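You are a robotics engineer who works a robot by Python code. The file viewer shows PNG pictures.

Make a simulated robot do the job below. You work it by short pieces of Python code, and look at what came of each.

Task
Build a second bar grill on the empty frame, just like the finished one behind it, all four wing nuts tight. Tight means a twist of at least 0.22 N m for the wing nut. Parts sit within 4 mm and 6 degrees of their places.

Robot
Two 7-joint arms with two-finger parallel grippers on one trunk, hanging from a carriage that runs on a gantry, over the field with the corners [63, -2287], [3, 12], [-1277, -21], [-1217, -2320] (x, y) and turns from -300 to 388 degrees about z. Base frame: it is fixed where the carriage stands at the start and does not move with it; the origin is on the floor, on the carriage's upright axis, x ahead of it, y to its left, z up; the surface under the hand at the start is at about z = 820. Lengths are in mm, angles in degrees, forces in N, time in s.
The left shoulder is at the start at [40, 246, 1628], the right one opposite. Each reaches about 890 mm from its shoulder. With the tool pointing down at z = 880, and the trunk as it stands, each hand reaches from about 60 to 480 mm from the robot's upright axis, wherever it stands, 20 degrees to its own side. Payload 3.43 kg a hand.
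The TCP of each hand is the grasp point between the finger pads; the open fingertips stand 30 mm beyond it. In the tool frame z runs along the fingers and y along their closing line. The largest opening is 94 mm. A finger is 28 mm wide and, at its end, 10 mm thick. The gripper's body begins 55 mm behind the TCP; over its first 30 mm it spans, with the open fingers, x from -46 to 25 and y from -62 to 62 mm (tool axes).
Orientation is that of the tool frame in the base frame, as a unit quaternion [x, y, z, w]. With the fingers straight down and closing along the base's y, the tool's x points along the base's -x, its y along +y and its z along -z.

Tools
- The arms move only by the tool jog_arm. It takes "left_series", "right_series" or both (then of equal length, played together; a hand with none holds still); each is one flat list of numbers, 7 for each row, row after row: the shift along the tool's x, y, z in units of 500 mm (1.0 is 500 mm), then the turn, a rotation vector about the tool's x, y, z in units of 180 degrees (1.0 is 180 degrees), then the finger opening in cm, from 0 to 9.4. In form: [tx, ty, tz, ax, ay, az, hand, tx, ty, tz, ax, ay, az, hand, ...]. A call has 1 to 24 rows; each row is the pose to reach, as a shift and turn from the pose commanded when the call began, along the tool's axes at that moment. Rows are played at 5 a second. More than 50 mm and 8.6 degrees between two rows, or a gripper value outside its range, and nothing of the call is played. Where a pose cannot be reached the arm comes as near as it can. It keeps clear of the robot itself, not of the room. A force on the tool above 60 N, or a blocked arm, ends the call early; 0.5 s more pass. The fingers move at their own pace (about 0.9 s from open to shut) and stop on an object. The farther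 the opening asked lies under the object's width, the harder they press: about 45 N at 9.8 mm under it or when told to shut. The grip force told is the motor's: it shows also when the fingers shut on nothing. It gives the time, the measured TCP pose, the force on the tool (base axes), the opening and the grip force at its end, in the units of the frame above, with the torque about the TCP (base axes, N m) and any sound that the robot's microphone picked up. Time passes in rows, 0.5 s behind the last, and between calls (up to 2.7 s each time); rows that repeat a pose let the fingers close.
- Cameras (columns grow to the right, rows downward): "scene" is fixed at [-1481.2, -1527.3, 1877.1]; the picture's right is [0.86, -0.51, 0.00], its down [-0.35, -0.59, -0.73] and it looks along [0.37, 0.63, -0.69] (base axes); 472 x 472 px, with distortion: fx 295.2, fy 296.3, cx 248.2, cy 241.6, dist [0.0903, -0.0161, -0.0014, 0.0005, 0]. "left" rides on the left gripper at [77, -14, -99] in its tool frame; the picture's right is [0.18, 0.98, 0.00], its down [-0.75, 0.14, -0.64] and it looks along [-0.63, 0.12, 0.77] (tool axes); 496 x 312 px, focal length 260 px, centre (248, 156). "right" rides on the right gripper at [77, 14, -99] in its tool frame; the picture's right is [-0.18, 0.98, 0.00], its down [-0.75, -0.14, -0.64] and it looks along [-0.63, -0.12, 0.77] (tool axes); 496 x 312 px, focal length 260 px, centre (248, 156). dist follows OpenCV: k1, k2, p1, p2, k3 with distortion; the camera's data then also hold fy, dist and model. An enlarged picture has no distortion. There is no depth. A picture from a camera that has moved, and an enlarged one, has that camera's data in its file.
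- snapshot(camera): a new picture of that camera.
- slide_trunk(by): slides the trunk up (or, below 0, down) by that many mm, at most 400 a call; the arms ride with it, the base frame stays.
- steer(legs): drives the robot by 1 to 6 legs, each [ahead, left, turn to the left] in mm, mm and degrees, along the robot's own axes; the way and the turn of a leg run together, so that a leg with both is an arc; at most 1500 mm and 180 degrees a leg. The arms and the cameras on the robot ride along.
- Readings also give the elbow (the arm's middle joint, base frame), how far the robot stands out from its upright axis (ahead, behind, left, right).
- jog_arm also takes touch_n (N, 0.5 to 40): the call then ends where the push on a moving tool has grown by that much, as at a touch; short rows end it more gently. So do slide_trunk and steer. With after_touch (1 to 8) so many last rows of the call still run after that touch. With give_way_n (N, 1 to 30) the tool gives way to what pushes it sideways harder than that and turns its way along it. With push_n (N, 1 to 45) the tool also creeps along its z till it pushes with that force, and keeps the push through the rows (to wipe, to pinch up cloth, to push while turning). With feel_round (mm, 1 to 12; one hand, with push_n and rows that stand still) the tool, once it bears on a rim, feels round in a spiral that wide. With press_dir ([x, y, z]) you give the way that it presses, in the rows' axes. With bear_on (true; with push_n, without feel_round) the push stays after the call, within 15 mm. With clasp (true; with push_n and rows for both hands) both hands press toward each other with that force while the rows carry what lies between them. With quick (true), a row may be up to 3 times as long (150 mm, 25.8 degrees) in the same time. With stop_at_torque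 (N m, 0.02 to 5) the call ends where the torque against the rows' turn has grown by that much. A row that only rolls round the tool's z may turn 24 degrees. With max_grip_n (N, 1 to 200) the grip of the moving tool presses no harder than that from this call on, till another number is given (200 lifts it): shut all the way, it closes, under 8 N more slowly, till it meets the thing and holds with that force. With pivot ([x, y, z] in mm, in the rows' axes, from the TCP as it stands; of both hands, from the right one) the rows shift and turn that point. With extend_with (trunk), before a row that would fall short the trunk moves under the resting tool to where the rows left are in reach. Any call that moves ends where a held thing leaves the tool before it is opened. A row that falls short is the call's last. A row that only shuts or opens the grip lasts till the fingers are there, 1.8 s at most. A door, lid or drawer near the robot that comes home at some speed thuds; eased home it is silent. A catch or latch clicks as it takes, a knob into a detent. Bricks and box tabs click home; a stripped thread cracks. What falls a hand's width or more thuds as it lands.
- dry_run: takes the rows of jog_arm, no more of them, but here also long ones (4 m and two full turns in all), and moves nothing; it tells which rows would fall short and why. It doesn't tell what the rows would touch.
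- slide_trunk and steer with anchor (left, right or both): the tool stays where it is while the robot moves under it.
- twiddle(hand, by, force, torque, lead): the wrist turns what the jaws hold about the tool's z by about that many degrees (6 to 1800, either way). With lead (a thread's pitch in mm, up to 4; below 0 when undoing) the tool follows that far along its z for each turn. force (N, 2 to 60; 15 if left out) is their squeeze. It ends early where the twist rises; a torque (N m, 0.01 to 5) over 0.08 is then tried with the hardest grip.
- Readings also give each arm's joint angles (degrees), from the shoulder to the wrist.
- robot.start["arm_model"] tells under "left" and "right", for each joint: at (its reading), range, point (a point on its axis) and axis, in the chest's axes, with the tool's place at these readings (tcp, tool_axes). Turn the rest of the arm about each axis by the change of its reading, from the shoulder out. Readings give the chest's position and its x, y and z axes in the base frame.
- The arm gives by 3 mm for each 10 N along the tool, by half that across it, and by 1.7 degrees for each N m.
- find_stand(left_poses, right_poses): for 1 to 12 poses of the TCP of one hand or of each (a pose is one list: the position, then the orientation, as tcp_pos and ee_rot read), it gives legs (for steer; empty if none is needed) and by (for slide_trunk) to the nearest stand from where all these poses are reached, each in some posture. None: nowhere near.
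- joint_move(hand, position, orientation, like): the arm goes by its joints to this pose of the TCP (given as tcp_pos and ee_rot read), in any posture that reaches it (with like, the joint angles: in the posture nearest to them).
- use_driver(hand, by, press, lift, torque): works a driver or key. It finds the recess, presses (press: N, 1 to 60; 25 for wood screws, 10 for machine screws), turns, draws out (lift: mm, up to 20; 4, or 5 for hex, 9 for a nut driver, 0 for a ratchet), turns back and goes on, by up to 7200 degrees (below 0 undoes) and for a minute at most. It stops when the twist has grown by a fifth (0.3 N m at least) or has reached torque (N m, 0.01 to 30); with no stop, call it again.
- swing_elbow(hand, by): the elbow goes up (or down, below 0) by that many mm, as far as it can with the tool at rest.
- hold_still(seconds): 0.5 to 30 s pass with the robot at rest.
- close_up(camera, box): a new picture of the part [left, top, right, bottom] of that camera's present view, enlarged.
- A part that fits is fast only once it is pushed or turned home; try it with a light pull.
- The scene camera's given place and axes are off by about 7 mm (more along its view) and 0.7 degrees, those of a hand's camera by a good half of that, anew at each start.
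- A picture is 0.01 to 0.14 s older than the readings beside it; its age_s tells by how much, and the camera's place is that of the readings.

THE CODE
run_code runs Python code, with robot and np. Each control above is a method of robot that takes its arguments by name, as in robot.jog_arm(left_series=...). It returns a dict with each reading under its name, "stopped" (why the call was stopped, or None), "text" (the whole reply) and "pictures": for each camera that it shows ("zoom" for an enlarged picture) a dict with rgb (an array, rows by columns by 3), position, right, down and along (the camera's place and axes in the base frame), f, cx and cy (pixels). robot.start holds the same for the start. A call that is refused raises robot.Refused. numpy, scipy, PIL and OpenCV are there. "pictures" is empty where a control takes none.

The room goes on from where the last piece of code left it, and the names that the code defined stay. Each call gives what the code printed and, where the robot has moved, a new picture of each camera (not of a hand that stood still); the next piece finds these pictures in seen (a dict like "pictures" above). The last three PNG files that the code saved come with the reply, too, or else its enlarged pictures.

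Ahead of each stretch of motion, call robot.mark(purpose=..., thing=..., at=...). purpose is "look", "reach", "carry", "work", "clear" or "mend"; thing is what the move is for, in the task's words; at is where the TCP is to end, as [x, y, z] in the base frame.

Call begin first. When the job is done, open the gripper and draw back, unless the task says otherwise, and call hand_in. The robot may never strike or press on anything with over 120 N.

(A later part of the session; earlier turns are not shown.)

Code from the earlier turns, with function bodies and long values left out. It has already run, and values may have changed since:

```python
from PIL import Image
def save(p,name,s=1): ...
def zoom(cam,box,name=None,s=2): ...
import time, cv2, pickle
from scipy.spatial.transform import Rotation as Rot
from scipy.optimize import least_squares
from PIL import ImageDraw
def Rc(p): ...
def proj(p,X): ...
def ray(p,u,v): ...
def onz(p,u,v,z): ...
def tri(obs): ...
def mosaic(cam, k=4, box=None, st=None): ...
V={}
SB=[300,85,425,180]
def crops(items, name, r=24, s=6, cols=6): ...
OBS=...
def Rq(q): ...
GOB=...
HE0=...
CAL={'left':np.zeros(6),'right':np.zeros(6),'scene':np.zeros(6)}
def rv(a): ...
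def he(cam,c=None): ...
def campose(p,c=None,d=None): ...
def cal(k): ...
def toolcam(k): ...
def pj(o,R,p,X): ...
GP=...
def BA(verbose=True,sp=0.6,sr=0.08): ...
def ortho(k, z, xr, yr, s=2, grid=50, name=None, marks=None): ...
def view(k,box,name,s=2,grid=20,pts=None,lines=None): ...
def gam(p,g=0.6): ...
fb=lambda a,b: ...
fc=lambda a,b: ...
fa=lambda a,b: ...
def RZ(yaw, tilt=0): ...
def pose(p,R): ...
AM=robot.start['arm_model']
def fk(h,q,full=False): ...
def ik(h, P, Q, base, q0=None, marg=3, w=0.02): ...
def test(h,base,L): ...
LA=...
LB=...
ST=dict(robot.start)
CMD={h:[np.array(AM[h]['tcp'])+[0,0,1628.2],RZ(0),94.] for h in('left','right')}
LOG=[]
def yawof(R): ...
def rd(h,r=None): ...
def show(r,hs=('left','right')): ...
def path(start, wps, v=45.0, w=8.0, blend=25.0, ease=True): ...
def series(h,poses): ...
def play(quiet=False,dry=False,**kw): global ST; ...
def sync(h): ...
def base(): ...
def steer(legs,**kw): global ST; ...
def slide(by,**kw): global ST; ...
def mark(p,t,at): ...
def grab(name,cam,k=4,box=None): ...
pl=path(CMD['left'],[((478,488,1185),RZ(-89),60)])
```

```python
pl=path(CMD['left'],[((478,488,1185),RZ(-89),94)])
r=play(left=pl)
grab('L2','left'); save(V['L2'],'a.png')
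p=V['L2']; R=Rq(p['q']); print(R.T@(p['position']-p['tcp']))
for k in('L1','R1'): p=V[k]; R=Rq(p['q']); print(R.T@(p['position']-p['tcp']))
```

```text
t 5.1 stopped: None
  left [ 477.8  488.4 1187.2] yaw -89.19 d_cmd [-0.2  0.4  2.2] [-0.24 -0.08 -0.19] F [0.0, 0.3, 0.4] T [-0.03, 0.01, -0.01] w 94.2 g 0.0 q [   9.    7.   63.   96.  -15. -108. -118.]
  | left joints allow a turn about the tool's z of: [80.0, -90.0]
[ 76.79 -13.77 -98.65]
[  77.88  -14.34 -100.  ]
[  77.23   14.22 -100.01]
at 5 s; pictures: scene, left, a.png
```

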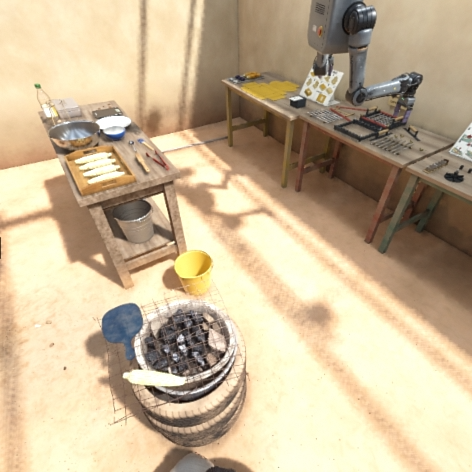

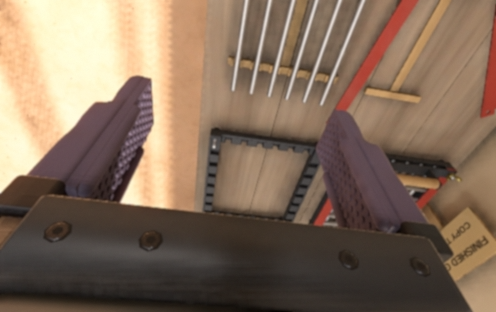

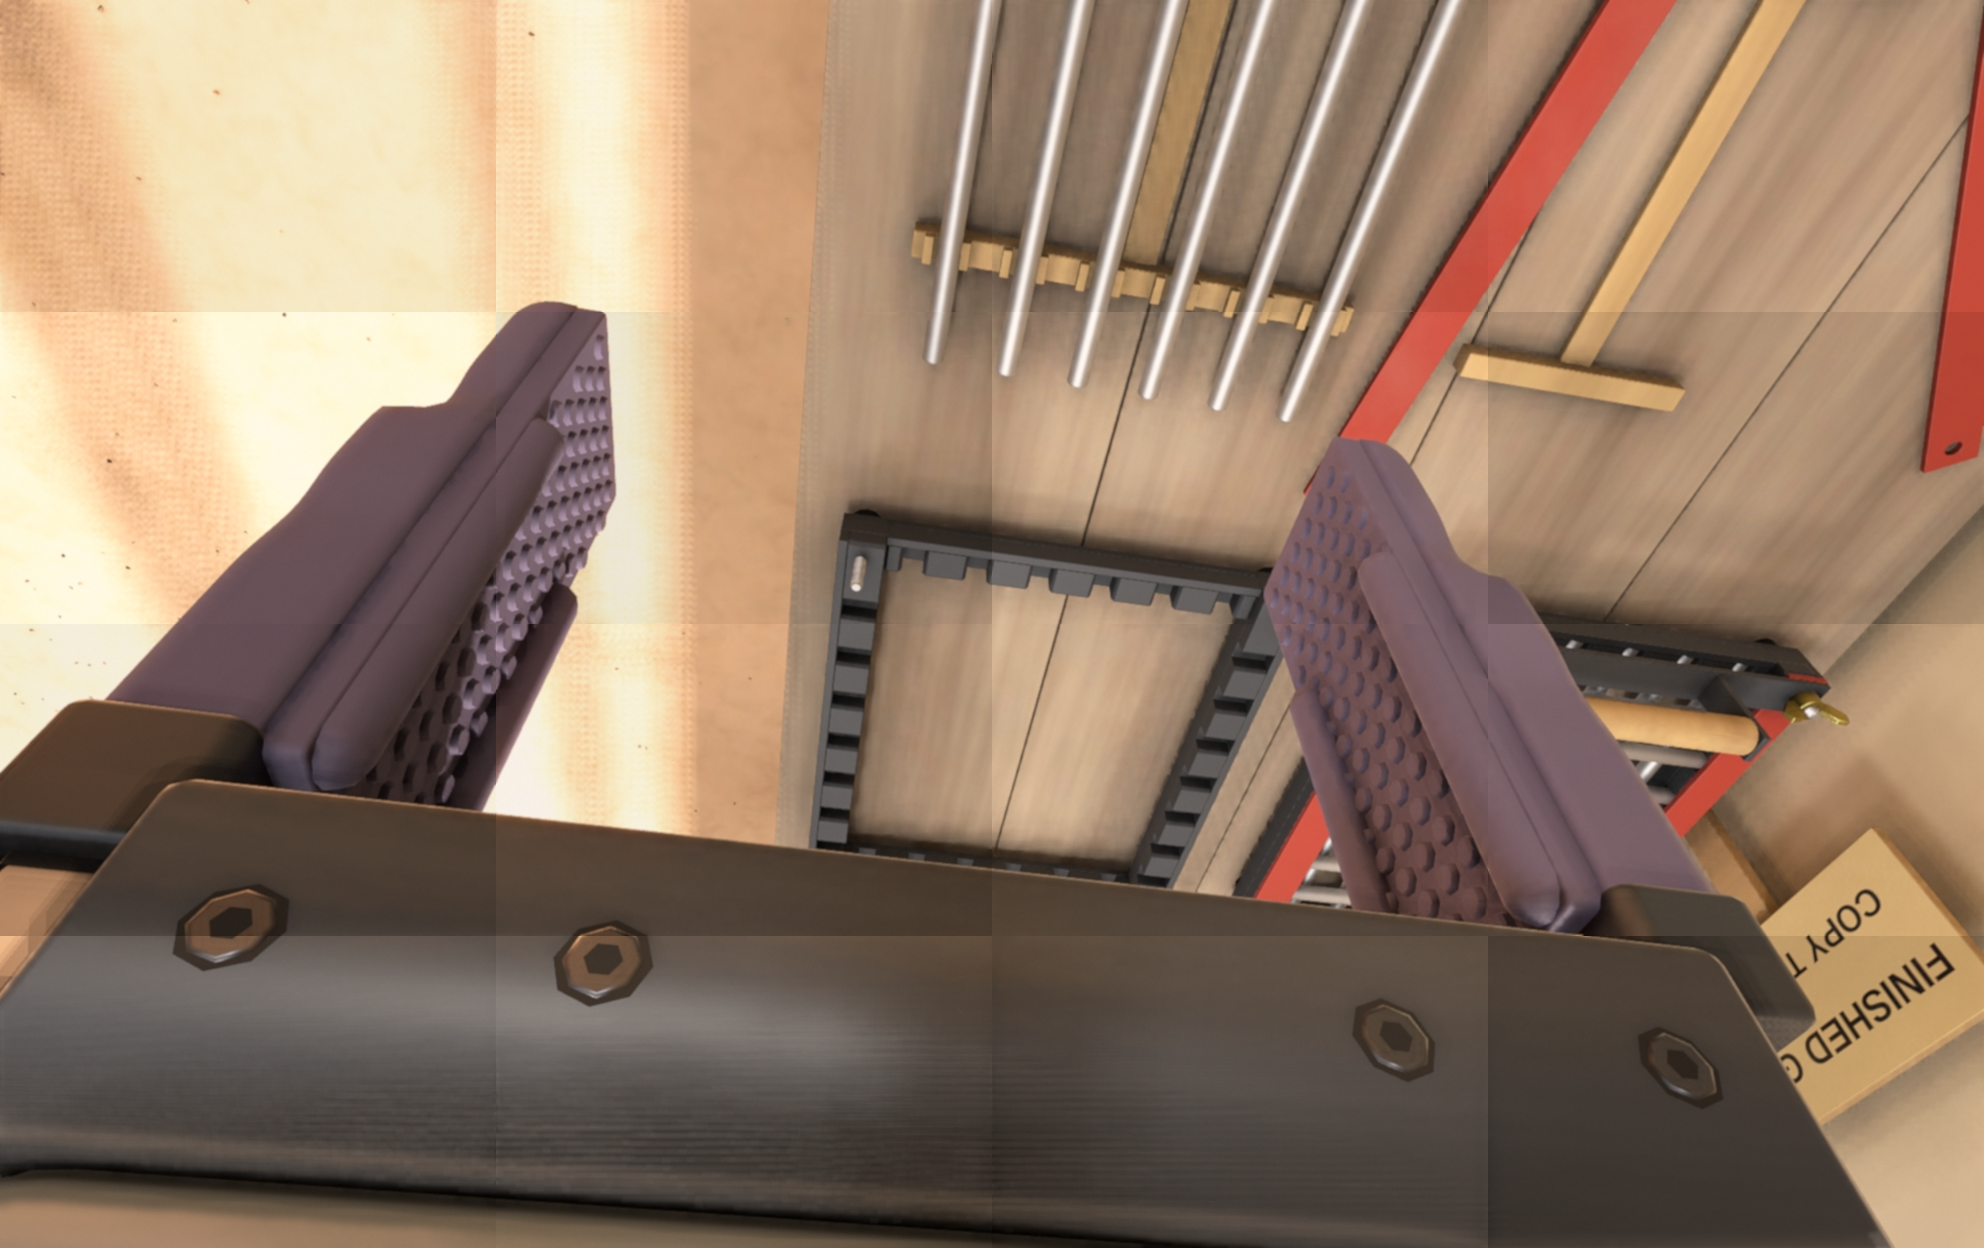

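```python
mark('reach','long bar',(478,488,937))
slide(-250)
grab('L3','left'); save(V['L3'],'a.png'); grab('R3','right'); save(V['R3'],'b.png')
```

```text
t 8.7 stopped: None
  left [478.5 488.4 935.8] yaw -88.87 d_cmd [0.5 0.4 0.8] [-0.08  0.08  0.13] F [0.5, 0.3, 0.8] T [-0.01, 0.01, -0.02] w 94.2 g 0.1 q [   8.    8.   62.   96.  -13. -107. -118.]
  right [ 366.9 -357.7  896.1] yaw -20.39 d_cmd [-0.6  0.6 -0.9] [0. 0. 0.] F [0.3, -0.5, 0.1] T [0.02, 0.02, 0.04] w 94.2 g 0.0 q [   7.    0.   -6.   95.    3. -101.    3.]
(1.7, -0.4, -20.5, 1379.0)
at 9 s; pictures: scene, right, left, a.png, b.png
```

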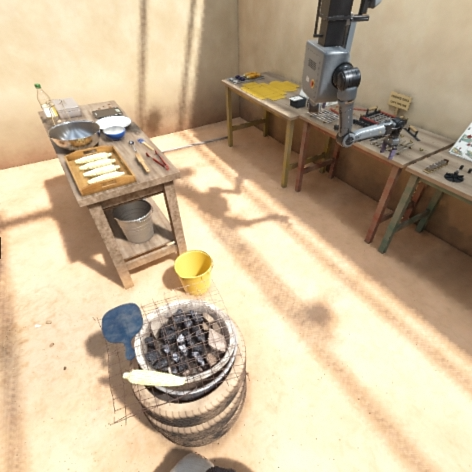

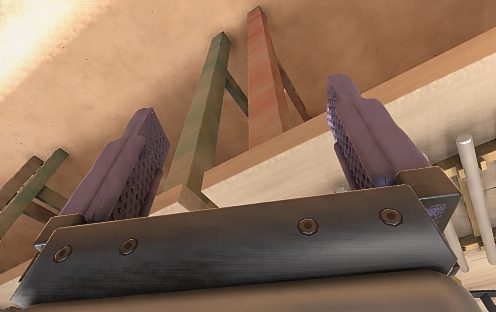

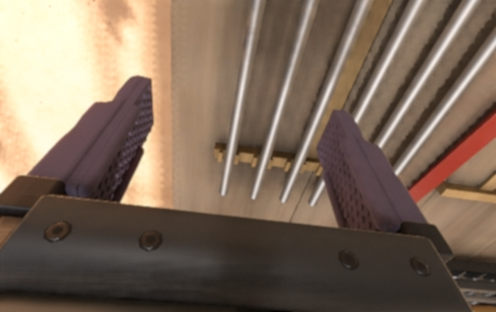

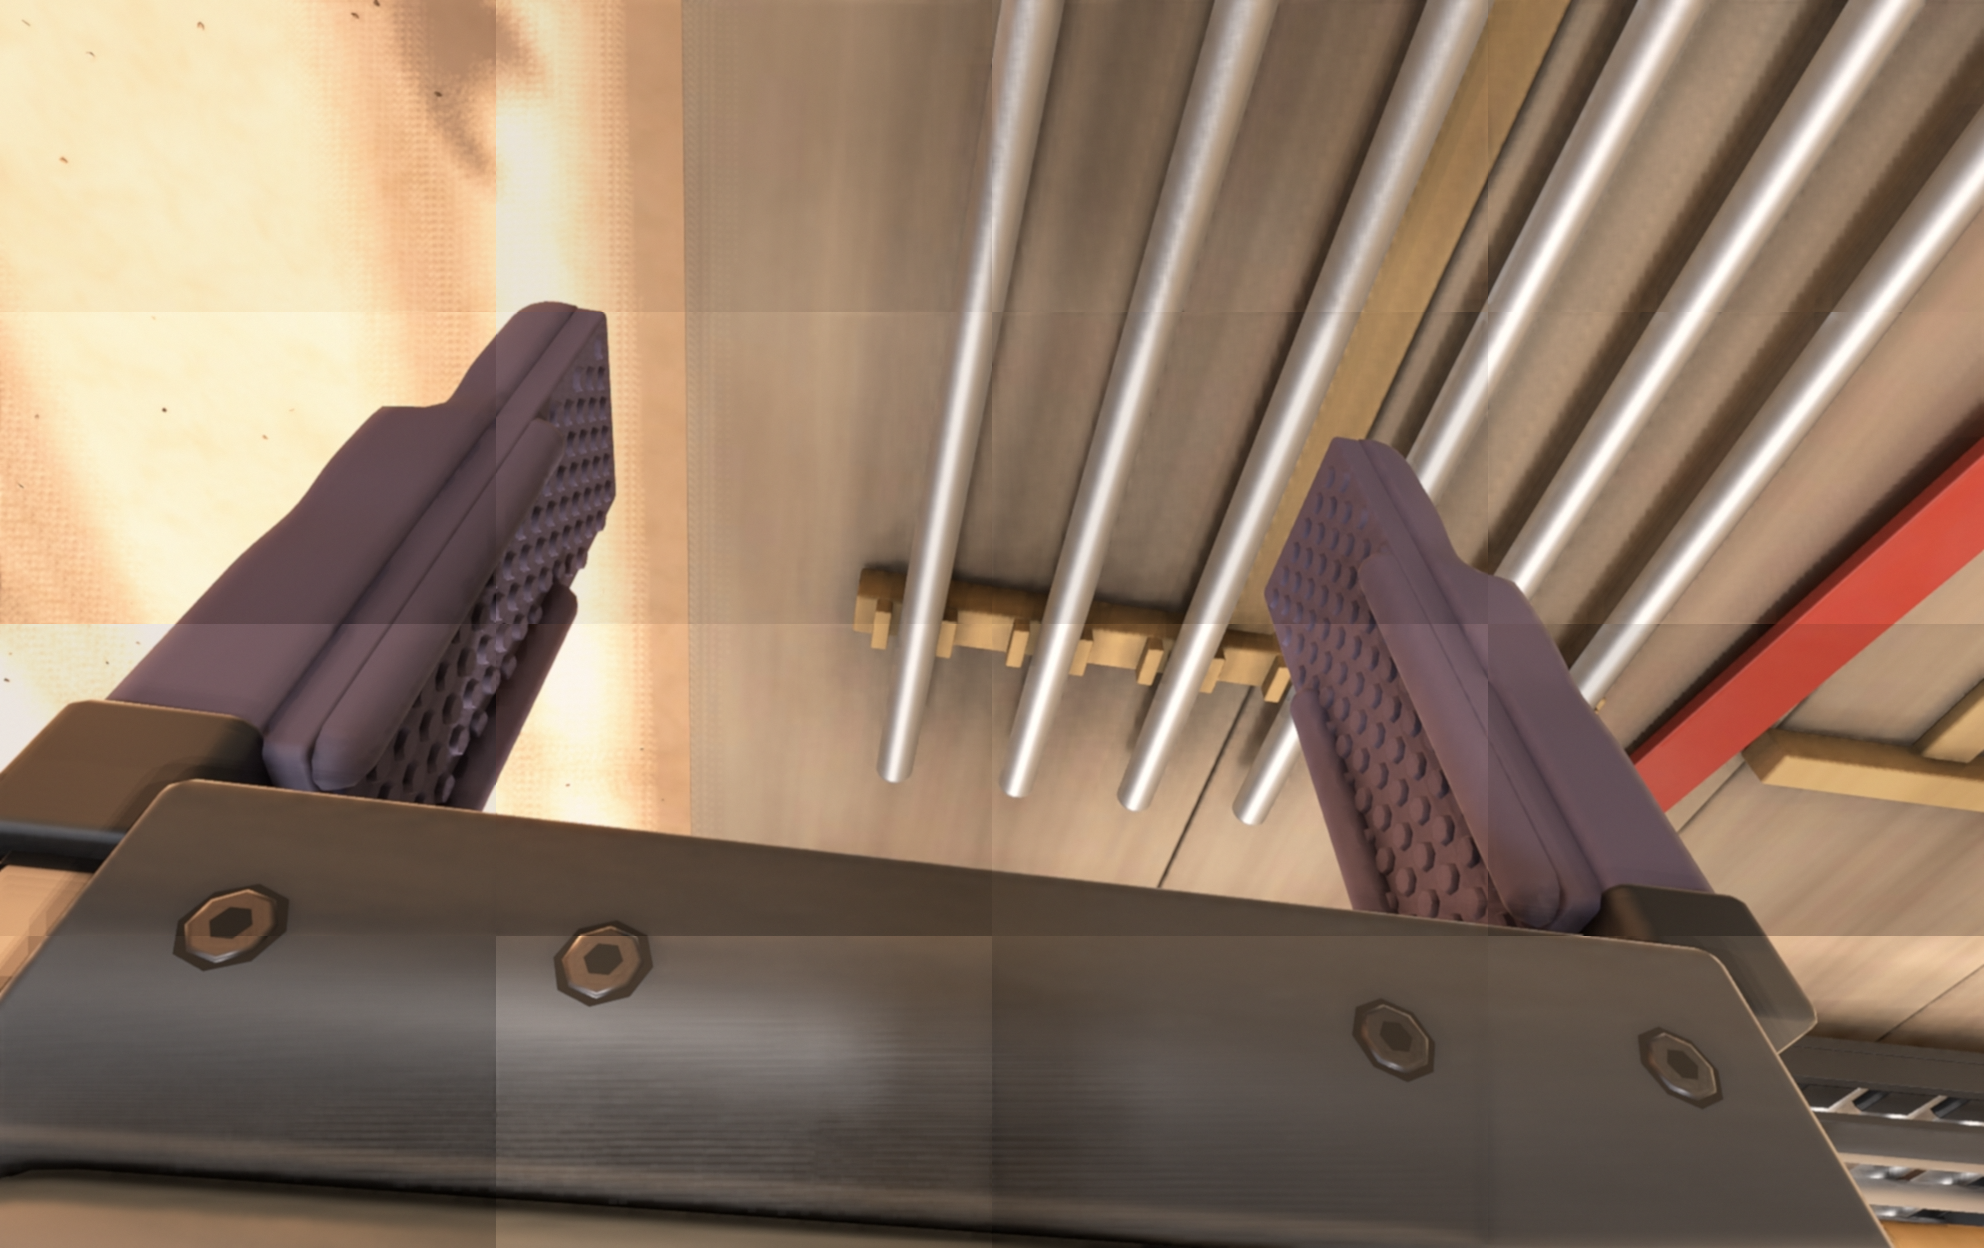

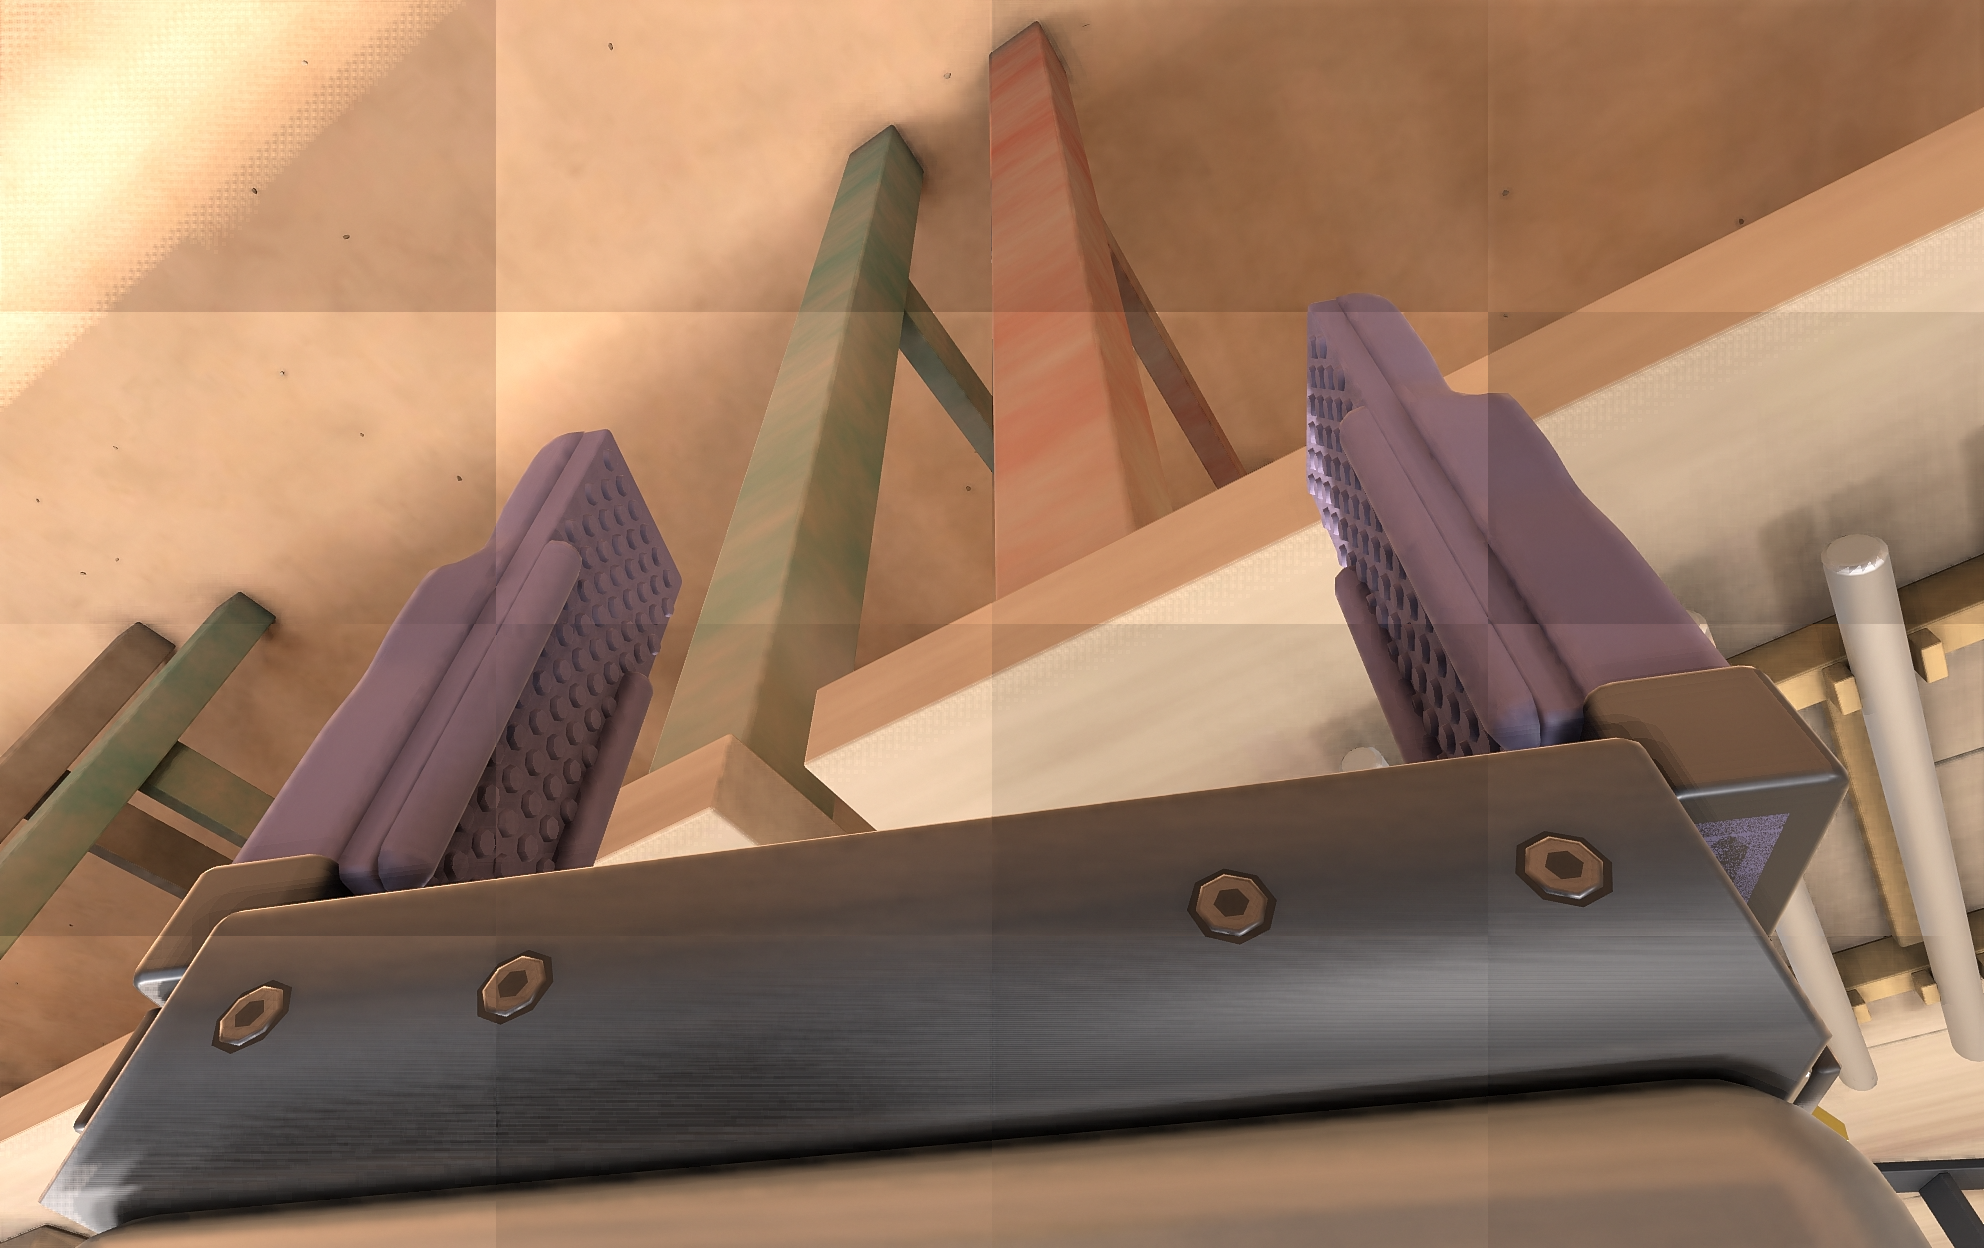

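```python
from scipy.ndimage import map_coordinates, gaussian_filter1d
PAR={};PRI={};BLK={}
def setp(k,v,s,mean=None):
    PAR[k]=np.array(v,float); PRI[k]=(np.array(v if mean is None else mean,float),np.ones(len(PAR[k]))*np.array(s,float))
for c in('left','right'): setp(c,CAL[c],[3,3,3,.4,.4,.4],np.zeros(6))
setp('scene',CAL['scene'],[8,8,8,.7,.7,.7],np.zeros(6))
def regview(k):
    p=V[k]
    if p['cam']=='scene' or 'd'+k in PAR: return
    # mean of the TCP reading and of the pose implied by the camera's data
    R1=Rq(p['q']); R2=Rc(p)@HE0[p['cam']][1].T; dr=np.degrees(Rot.from_matrix(R2@R1.T).as_rotvec())/2
    dp=(p['position']-rv(dr)@R1@HE0[p['cam']][0]-p['tcp'])/2
    setp('d'+k,np.r_[dp,dr],[.4,.4,.4,.08,.08,.08])
def vkeys(k): return ['scene'] if V[k]['cam']=='scene' else [V[k]['cam'],'d'+k]
def cp(k,P=None):
    P=P or PAR; return campose(V[k],P[V[k]['cam']],P.get('d'+k))
def tp(k,P=None):
    P=P or PAR; d=P['d'+k]; return V[k]['tcp']+d[:3], rv(d[3:])@Rq(V[k]['q'])
def cal(k):
    regview(k); o,R=cp(k); q=dict(V[k]); q.update(position=o,right=R[:,0],down=R[:,1],along=R[:,2]); return q
def pjn(o,R,p,X):
    c=(X-o)@R; return np.stack([p['f']*c[...,0]/c[...,2]+p['cx'],p['f']*c[...,1]/c[...,2]+p['cy']],-1)
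def addpt(name,v,uv,s=1.0):
    OBS.setdefault(name,{})[v]=uv; regview(v)
    if 'p'+name not in PAR:
        if len(OBS[name])<2: return
        setp('p'+name,tri([(cal(w),*x) for w,x in OBS[name].items()])[0],100)
    for w,x in OBS[name].items():
        BLK[('pt',name,w)]=(vkeys(w)+['p'+name],lambda P,w=w,x=np.array(x):(pjn(*cp(w,P),V[w],P['p'+name])-x)/(0.7 if V[w]['cam']=='scene' else s))
for k in V: regview(k)
for n,o in list(OBS.items()):
    for v,uv in list(o.items()): addpt(n,v,uv)
for g in GP: setp('g'+g,GP[g],30)
for (g,s_),o in GOB.items():
    for v,uv in o.items():
        BLK[('g',g,s_,v)]=([V[v]['cam'],'g'+g],lambda P,g=g,s_=s_,v=v,uv=np.array(uv):(pjn(*he(V[v]['cam'],P[V[v]['cam']]),V[v],P['g'+g]*[1,s_,1])-uv)/(1. if g[:3]=='scr' else 3.))
BLK['tips']=(['gtipN','gtipF'],lambda P:np.array([(P['gtipN'][0]+P['gtipF'][0])/.5,(P['gtipN'][1]-P['gtipF'][1])/.2,(P['gtipN'][2]-P['gtipF'][2])/.5,(P['gtipN'][2]-30)/1.5]))
SD={}
def solve(free=None,it=6,verbose=False):
    keys=[k for k in PAR if free is None or k in free]; off={};n=0
    for k in keys: off[k]=n; n+=len(PAR[k])
    bl=[b for b in BLK.values() if any(k in off for k in b[0])]
    for _ in range(it):
        H=np.zeros((n,n)); g=np.zeros(n); cost=0;m=0
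        for k in keys:
            i=off[k]+np.arange(len(PAR[k])); w=1/PRI[k][1]**2; H[i,i]+=w; g[i]+=w*(PAR[k]-PRI[k][0])
        for b in bl:
            ks,f=b[:2]; sc=b[2] if len(b)>2 else 1.
            r=f(PAR); J=[];idx=[]
            if len(r)==0: continue
            for k in ks:
                if k not in off: continue
                for j in range(len(PAR[k])):
                    o=PAR[k][j]; PAR[k][j]=o+1e-4; J.append((f(PAR)-r)/1e-4); PAR[k][j]=o; idx.append(off[k]+j)
            J=np.array(J).T; w=sc/(1+(r/2)**2); cost+=(w*r*r).sum(); m+=len(r)*sc
            H[np.ix_(idx,idx)]+=J.T@(J*w[:,None]); g[idx]+=J.T@(w*r)
        dx=-np.linalg.solve(H,g)
        for k in keys: PAR[k]+=dx[off[k]:off[k]+len(PAR[k])]
        if np.abs(dx).max()<0.01: break
    s=np.sqrt(np.diag(np.linalg.inv(H)))
    for k in keys: SD[k]=s[off[k]:off[k]+len(PAR[k])]
    for c in CAL: CAL[c]=PAR[c].copy()
    if verbose: print('cost',round(cost,1),'n',round(m),'last step',np.abs(dx).max().round(3))
def pp(*ks):
    for k in ks: print(k,PAR[k],'+-',SD.get(k))
NEW={'L1':dict(nutA=(736,489),nutB=(725,573),nutD=(194,513),h1f=(897,516),h2a=(563,675),h2b=(965,753),sFR=(955,389),sFL=(1716,248),s1a=(1826,195),s2a=(1802,713),mNL=(1663,448),mNR=(996,557)),
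 'R1':dict(nutA=(1770,526),nutB=(1732,606),nutD=(1260,682),h1f=(1925,504),h1n=(1920,66),h2b=(1932,710),tc=(879,331)),
 'L2':dict(sNL=(856,587),s2a=(1953,448),mFL=(1811,713)),'R3':dict(tc=(805,766)),
 'S0':dict(sNL=(292.7,300.3),h2b=(819,355),mNR=(692,322))}
crops([(v,*uv,k+v) for v,o in NEW.items() for k,uv in o.items()],'c',r=16,s=8,cols=7)
```

```text
at 9 s; pictures: c.png
```

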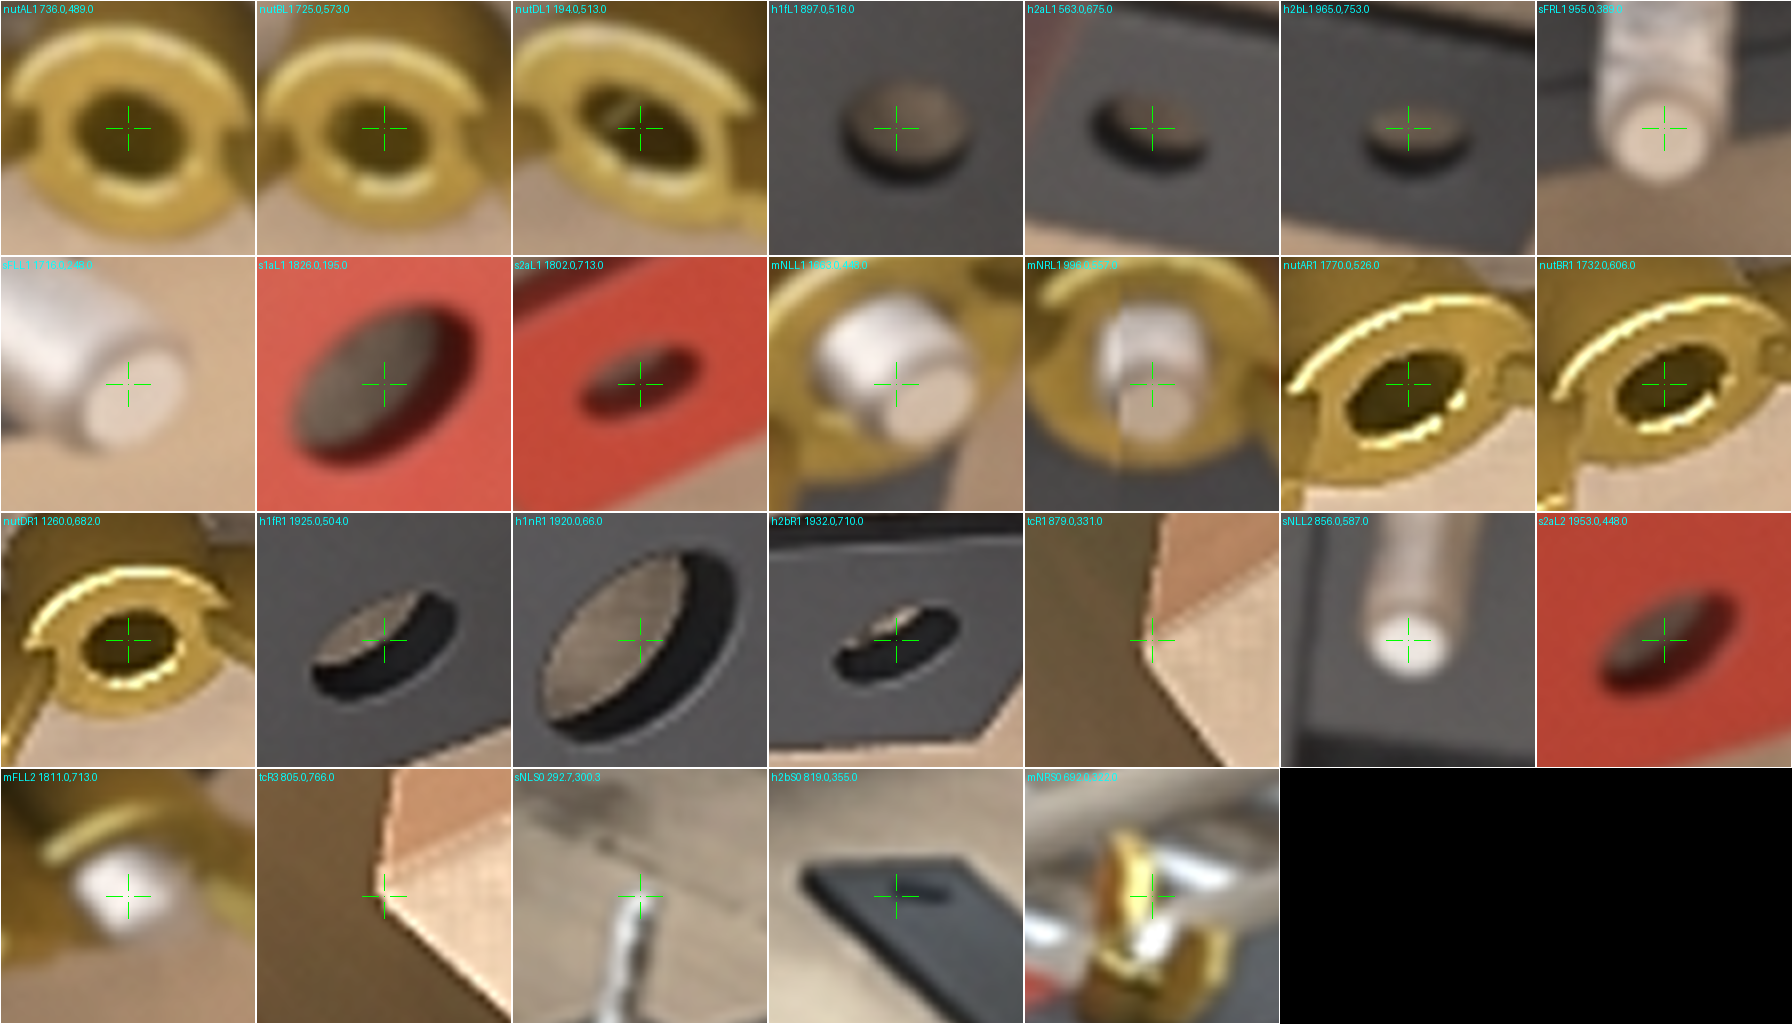

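```python
NEW={'L1':dict(nutA=(736.3,490.2),nutB=(724.2,574.3),nutD=(194,513.6),h1f=(898.2,516.7),h2a=(562.7,675.6),h2b=(966.1,754.5),sFR=(954.4,390.8),sFL=(1716.7,249.8),s1a=(1826,195.1),s2a=(1802,712.9),mNL=(1667,451),mNR=(996,560)),
 'R1':dict(nutA=(1769.7,527.3),nutB=(1733.1,606.2),nutD=(1260.3,682.6),h1f=(1925,504.8),h1n=(1920,67),h2b=(1932.1,710.6),tc=(878.3,331)),
 'L2':dict(sNL=(856,587.6),s2a=(1953.4,448.6),mFL=(1812,716)),'R3':dict(tc=(804.2,766)),
 'S0':dict(sNL=(292.7,299.6),h2b=(822,354.7),mNR=(692.8,325.6))}
for v,o in NEW.items():
    for k,uv in o.items(): addpt(k,v,uv)
solve(verbose=True); pp('left','right','scene')
# frame: pose (x,y,ztop,yaw); shape A,B,t,Ai,Bi,hs,H,pv,pu,g,s,d,sx,sy,sh
setp('F',[578.8,106.3,858.2,1.5],[5,5,5,1]); 
setp('FS',[122.7,145.2,4.8,101.,123.8,8.,27.,33.65,33.65,7.,5.5,9.,112.,134.8,21.],2.)
def Fw(P,X): return np.asarray(X)@rv([0,0,P['F'][3]]).T+P['F'][:3]
def fr_edges(S):
    A,B,t,Ai,Bi,hs,H,pv,pu,g,s,d,sx,sy,sh=S; E=[]
    for a in(-1,1):
        E+=[((a*A,-B,0),(a*A,B,0)),((a*A,-B,-H),(a*A,B,-H)),((a*Ai,-Bi,-H),(a*Ai,Bi,-H))]
        E+=[((-Ai,a*B,-hs),(Ai,a*B,-hs)),((-A,a*B,-H),(A,a*B,-H)),((-Ai,a*Bi,-H),(Ai,a*Bi,-H))]
        for b in(-1,1): E+=[((a*Ai,b*B,0),(a*A,b*B,0)),((a*A,b*B,0),(a*A,b*B,-H))]
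        c=[(j-3)*pv for j in range(7)]; lo=[-B]+[x+g for x in c]; hi=[x-g for x in c]+[B]
        for l,h_ in zip(lo,hi): E.append(((a*Ai,l,0),(a*Ai,h_,0)))
        for x in c:
            E+=[((a*(A-t),x-g,0),(a*(A-t),x+g,0)),((a*Ai,x-s,-d),(a*Ai,x+s,-d))]
            for b in(-1,1): E+=[((a*Ai,x+b*g,0),(a*(A-t),x+b*g,0)),((a*Ai,x+b*s,-d),(a*(A-t),x+b*s,-d))]
        c=[(j-2.5)*pu for j in range(6)]; lo=[-Ai]+[x+g for x in c]; hi=[x-g for x in c]+[Ai]
        for l,h_ in zip(lo,hi): E.append(((l,a*Bi,-hs),(h_,a*Bi,-hs)))
        for x in c:
            E+=[((x-g,a*(B-t),-hs),(x+g,a*(B-t),-hs)),((x-s,a*Bi,-hs-d),(x+s,a*Bi,-hs-d))]
            for b in(-1,1): E+=[((x+b*g,a*Bi,-hs),(x+b*g,a*(B-t),-hs)),((x+b*s,a*Bi,-hs-d),(x+b*s,a*(B-t),-hs-d))]
    return np.array(E,float)
_S=PAR['FS'].copy(); _E0=fr_edges(_S); _EJ=np.array([fr_edges(_S+np.eye(15)[i])-_E0 for i in range(15)])
def FE(S): return _E0+np.tensordot(S-_S,_EJ,1)
def fr_boxes(S):
    A,B,t,Ai,Bi,hs,H,pv,pu,g,s,d,sx,sy,sh=S; Bx=[]; m=(g+s)/2
    for a in(-1,1):
        Bx+=[((a*Ai,-B,-H),(a*A,B,-d)),((a*(A-t),-B,-d),(a*A,B,0)),((-Ai,a*Bi,-H),(Ai,a*B,-hs-d)),((-Ai,a*(B-t),-hs-d),(Ai,a*B,-hs))]
        c=[(j-3)*pv for j in range(7)]
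        for l,h_ in zip([-B]+[x+m for x in c],[x-m for x in c]+[B]): Bx.append(((a*Ai,l,-d),(a*A,h_,0)))
        c=[(j-2.5)*pu for j in range(6)]
        for l,h_ in zip([-Ai]+[x+m for x in c],[x-m for x in c]+[Ai]): Bx.append(((l,a*Bi,-hs-d),(h_,a*B,-hs)))
        for b in(-1,1): Bx.append(((a*sx-4,b*sy-4,0),(a*sx+4,b*sy+4,sh+1)))
    Bx=np.array(Bx,float); return np.stack([Bx.min(1),Bx.max(1)],1)
def hitbox(o,X,Bx,eps=.3):
    d=X-o; d[np.abs(d)<1e-9]=1e-9
    t1=(Bx[None,:,0]+eps-o)/d[:,None]; t2=(Bx[None,:,1]-eps-o)/d[:,None]
    tn=np.minimum(t1,t2).max(-1); tf=np.maximum(t1,t2).min(-1)
    return ((tn<tf)&(tn<1)&(tf>0)).any(1)
def gripmask(k,X):
    p=V[k]
    if p['cam']=='scene': return np.zeros(len(X),bool)
    T,R=tp(k); o=he(p['cam'])[0]; w=p['w']/2
    Bx=np.array([[(-16,w-1,-60),(16,w+15,32)],[(-16,-w-15,-60),(16,-w+1,32)],[(-17,w,-60),(17,w+26,12)],[(-17,-w-26,-60),(17,-w,12)],[(-46,-64,-100),(27,64,-53)],[(-20,-w-30,-70),(20,-w,-43)],[(-20,w,-70),(20,w+30,-43)]],float)
    return hitbox(o,(X-T)@R,Bx,0)
OCC=[]  # further boxes in frame coordinates
def gray(k):
    p=V[k]
    if 'lg' not in p: p['lg']=cv2.GaussianBlur(np.log(p['rgb'].astype('f4')+12),(0,0),0.7)
    return p['lg']
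def seek(k,uv,n,r=5,thr=0.018,tang=2):
    G=gray(k); s=np.arange(-r-2,r+2.01,.5); t=np.stack([-n[:,1],n[:,0]],1); pr=0
    for a in np.arange(-tang,tang+1):
        Q=(uv[:,None]+s[None,:,None]*n[:,None]+a*t[:,None]-.5).astype('f4')
        pr=pr+cv2.remap(G,Q[...,0],Q[...,1],cv2.INTER_LINEAR,borderMode=cv2.BORDER_REPLICATE)/(2*tang+1)
    D=np.sqrt((gaussian_filter1d(pr,1.2,axis=1,order=1)**2).mean(-1))*2
    Dw=D*np.exp(-.5*(s/(r*.9))**2); pk=np.zeros_like(D,bool); pk[:,1:-1]=(D[:,1:-1]>=D[:,:-2])&(D[:,1:-1]>D[:,2:]); pk[:,np.abs(s)>r]=False
    i=np.clip((Dw*pk).argmax(1),1,len(s)-2); j=np.arange(len(uv)); a,b,c=D[j,i-1],D[j,i],D[j,i+1]
    o=s[i]+.5*np.clip(.5*(a-c)/(a-2*b+c-1e-9),-1,1); ok=pk[j,i]&(b>thr)
    H,W=G.shape[:2]; m=uv+o[:,None]*n; ok&=(m[:,0]>4)&(m[:,0]<W-4)&(m[:,1]>4)&(m[:,1]<H-4)
    if V[k]['cam']!='scene' and W==1984: ok&=~((np.abs((m[:,0]+248)%496-248)<2.5)|(np.abs((m[:,1]+156)%312-156)<2.5))
    return m,ok
MEAS={}
def edgeblock(name,k,keys,fn,n,ok0,r,sig=.8,sc=.2,thr=.018,tang=2):
    uv=pjn(*cp(k),V[k],fn(PAR)); uv=np.nan_to_num(np.clip(uv,-1e4,1e4)); m,ok=seek(k,uv,n,r,thr,tang); ok&=ok0
    m=m[ok];n=n[ok]; MEAS[(name,k)]=(m,n,fn,ok)
    BLK[('e',name,k)]=(vkeys(k)+keys,lambda P:((pjn(*cp(k,P),V[k],fn(P)[ok])-m)*n).sum(1)/sig,sc)
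    return ok.sum()
def normals(k,X,D):
    o,R=cp(k); t=pjn(o,R,V[k],X+D*.1)-pjn(o,R,V[k],X); l=np.linalg.norm(t,axis=1); t/=l[:,None]+1e-9
    return np.stack([-t[:,1],t[:,0]],1),((X-o)@R[:,2]>30)
def fit_frame(k,r=5,fkey='F'):
    regview(k); E=FE(PAR['FS']); ei=[];tt=[]
    for i,e in enumerate(E):
        L=np.linalg.norm(e[1]-e[0]); n=max(1,int((L-4)/5))
        for t in (np.linspace(2.5/L,1-2.5/L,n) if n>1 else [.5]): ei.append(i);tt.append(t)
    ei=np.array(ei);tt=np.array(tt)[:,None]
    loc=lambda P:(lambda E:E[ei,0]*(1-tt)+E[ei,1]*tt)(FE(P['FS']))
    fn=lambda P:Fw(P,loc(P)); X=fn(PAR); D=(E[ei,1]-E[ei,0])@rv([0,0,PAR['F'][3]]).T; D/=np.linalg.norm(D,axis=1)[:,None]
    o=(cp(k)[0]-PAR['F'][:3])@rv([0,0,PAR['F'][3]]); Bx=fr_boxes(PAR['FS'])
    if OCC: Bx=np.concatenate([Bx,np.array(OCC,float)])
    n,front=normals(k,X,D)
    return edgeblock('frame',k,['F','FS'],fn,n,front&~hitbox(o,loc(PAR),Bx)&~gripmask(k,X),r)
for nm,a,b in(('sFR',1,-1),('sFL',1,1),('sNL',-1,1)):
    BLK[('stud',nm)]=(['F','FS','p'+nm],lambda P,nm=nm,a=a,b=b:(Fw(P,[a*P['FS'][12],b*P['FS'][13],P['FS'][14]])-P['p'+nm])/.1)
solve(verbose=True); pp('F','FS')
def overlay(k,names,box,fname,s=2,g=.6):
    p=gam(V[k],g); W=int((box[2]-box[0])*s);H=int((box[3]-box[1])*s)
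    M=np.array([[s,0,(0.5-box[0])*s-0.5],[0,s,(0.5-box[1])*s-0.5]]); im=Image.fromarray(cv2.warpAffine(p['rgb'],M,(W,H),flags=cv2.INTER_CUBIC)); d=ImageDraw.Draw(im)
    for nm in names:
        if (nm,k) not in MEAS: continue
        m,n,fn,ok=MEAS[(nm,k)]; q=pjn(*cp(k),V[k],fn(PAR)[ok])
        for a,b,c in zip((m-box[:2])*s,(q-box[:2])*s,n):
            t=np.array([-c[1],c[0]])*4; d.line([tuple(b-t),tuple(b+t)],fill=(0,255,0)); d.ellipse([a[0]-1,a[1]-1,a[0]+1,a[1]+1],fill=(255,0,0))
    im.save(fname+'.png')
for r_ in(5,4,3):
    print([fit_frame(k,r_ if k!='S0' else 2) for k in('L0','L1','L2','R0','S0')]); solve(verbose=True)
pp('left','right','scene','F','FS',*[k for k in PAR if k[0]=='d'])
overlay('L1',['frame'],[830,0,1770,420],'a',2); overlay('L0',['frame'],[200,0,1140,480],'b',2); overlay('L2',['frame'],[790,490,1310,900],'c',3)
```

```text
cost 17.0 n 166 last step 0.004
left [-1.15  3.13  3.23 -0.13 -0.05  0.06] +- [1.08 0.24 1.56 0.05 0.12 0.07]
right [-0.04  3.67 -1.11 -0.22 -0.58  0.17] +- [1.09 0.38 1.6  0.06 0.12 0.08]
scene [-6.4  -3.2   8.32 -0.02 -0.29 -0.65] +- [4.31 4.14 5.56 0.08 0.13 0.08]
cost 17.0 n 175 last step 0.002
F [579.57 106.61 857.59   1.48] +- [0.71 0.53 2.35 0.11]
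FS [122.7  145.2    4.8  101.   123.8    8.    27.    33.65  33.65   7.     5.5    9.   112.17 134.99  20.9 ] +- [2.   2.   2.   2.   2.   2.   2.   2.   2.   2.   2.   2.   0.38 0.27 1.87]
[np.int64(294), np.int64(325), np.int64(382), np.int64(150), np.int64(599)]
cost 289.8 n 525 last step 0.027
[np.int64(301), np.int64(328), np.int64(403), np.int64(151), np.int64(637)]
cost 230.4 n 539 last step 0.007
[np.int64(305), np.int64(336), np.int64(417), np.int64(156), np.int64(671)]
cost 205.5 n 552 last step 0.006
left [-1.87  3.2   3.79 -0.15  0.02  0.02] +- [0.6  0.17 1.32 0.04 0.07 0.06]
right [-0.74  3.46 -0.47 -0.22 -0.54  0.16] +- [0.6  0.28 1.34 0.05 0.08 0.06]
scene [-9.8  -3.36 14.55 -0.05 -0.18 -0.7 ] +- [3.13 2.92 2.83 0.04 0.05 0.06]
F [580.06 107.02 855.78   1.47] +- [0.54 0.31 1.4  0.05]
FS [123.82 146.05   4.78  99.98 125.23   8.63  25.21  34.03  34.03   7.21   5.63  10.62 112.19 135.13  21.81] +- [0.14 0.14 0.1  0.12 0.13 0.14 0.14 0.05 0.06 0.06 0.11 0.21 0.24 0.23 0.31]
dL0 [-1.02 -0.18 -0.09 -0.02 -0.07 -0.01] +- [0.32 0.34 0.31 0.05 0.06 0.05]
dR0 [-0.15 -0.09  0.51 -0.01  0.03 -0.02] +- [0.32 0.32 0.31 0.05 0.06 0.06]
dL1 [-0.41  0.44  0.76  0.08 -0.06  0.  ] +- [0.31 0.3  0.28 0.05 0.06 0.05]
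dR1 [ 0.06  0.34  0.5   0.08 -0.09  0.01] +- [0.34 0.36 0.36 0.06 0.06 0.06]
dL2 [ 0.3  -0.36 -0.32  0.   -0.01  0.1 ] +- [0.37 0.38 0.35 0.07 0.06 0.05]
dL3 [-0.79  0.04 -0.03 -0.04  0.02 -0.03] +- [0.4  0.4  0.4  0.08 0.08 0.08]
dR3 [-0.12 -0.69  0.48  0.04 -0.06 -0.  ] +- [0.36 0.35 0.36 0.08 0.08 0.08]
at 9 s; pictures: a.png, b.png, c.png
```

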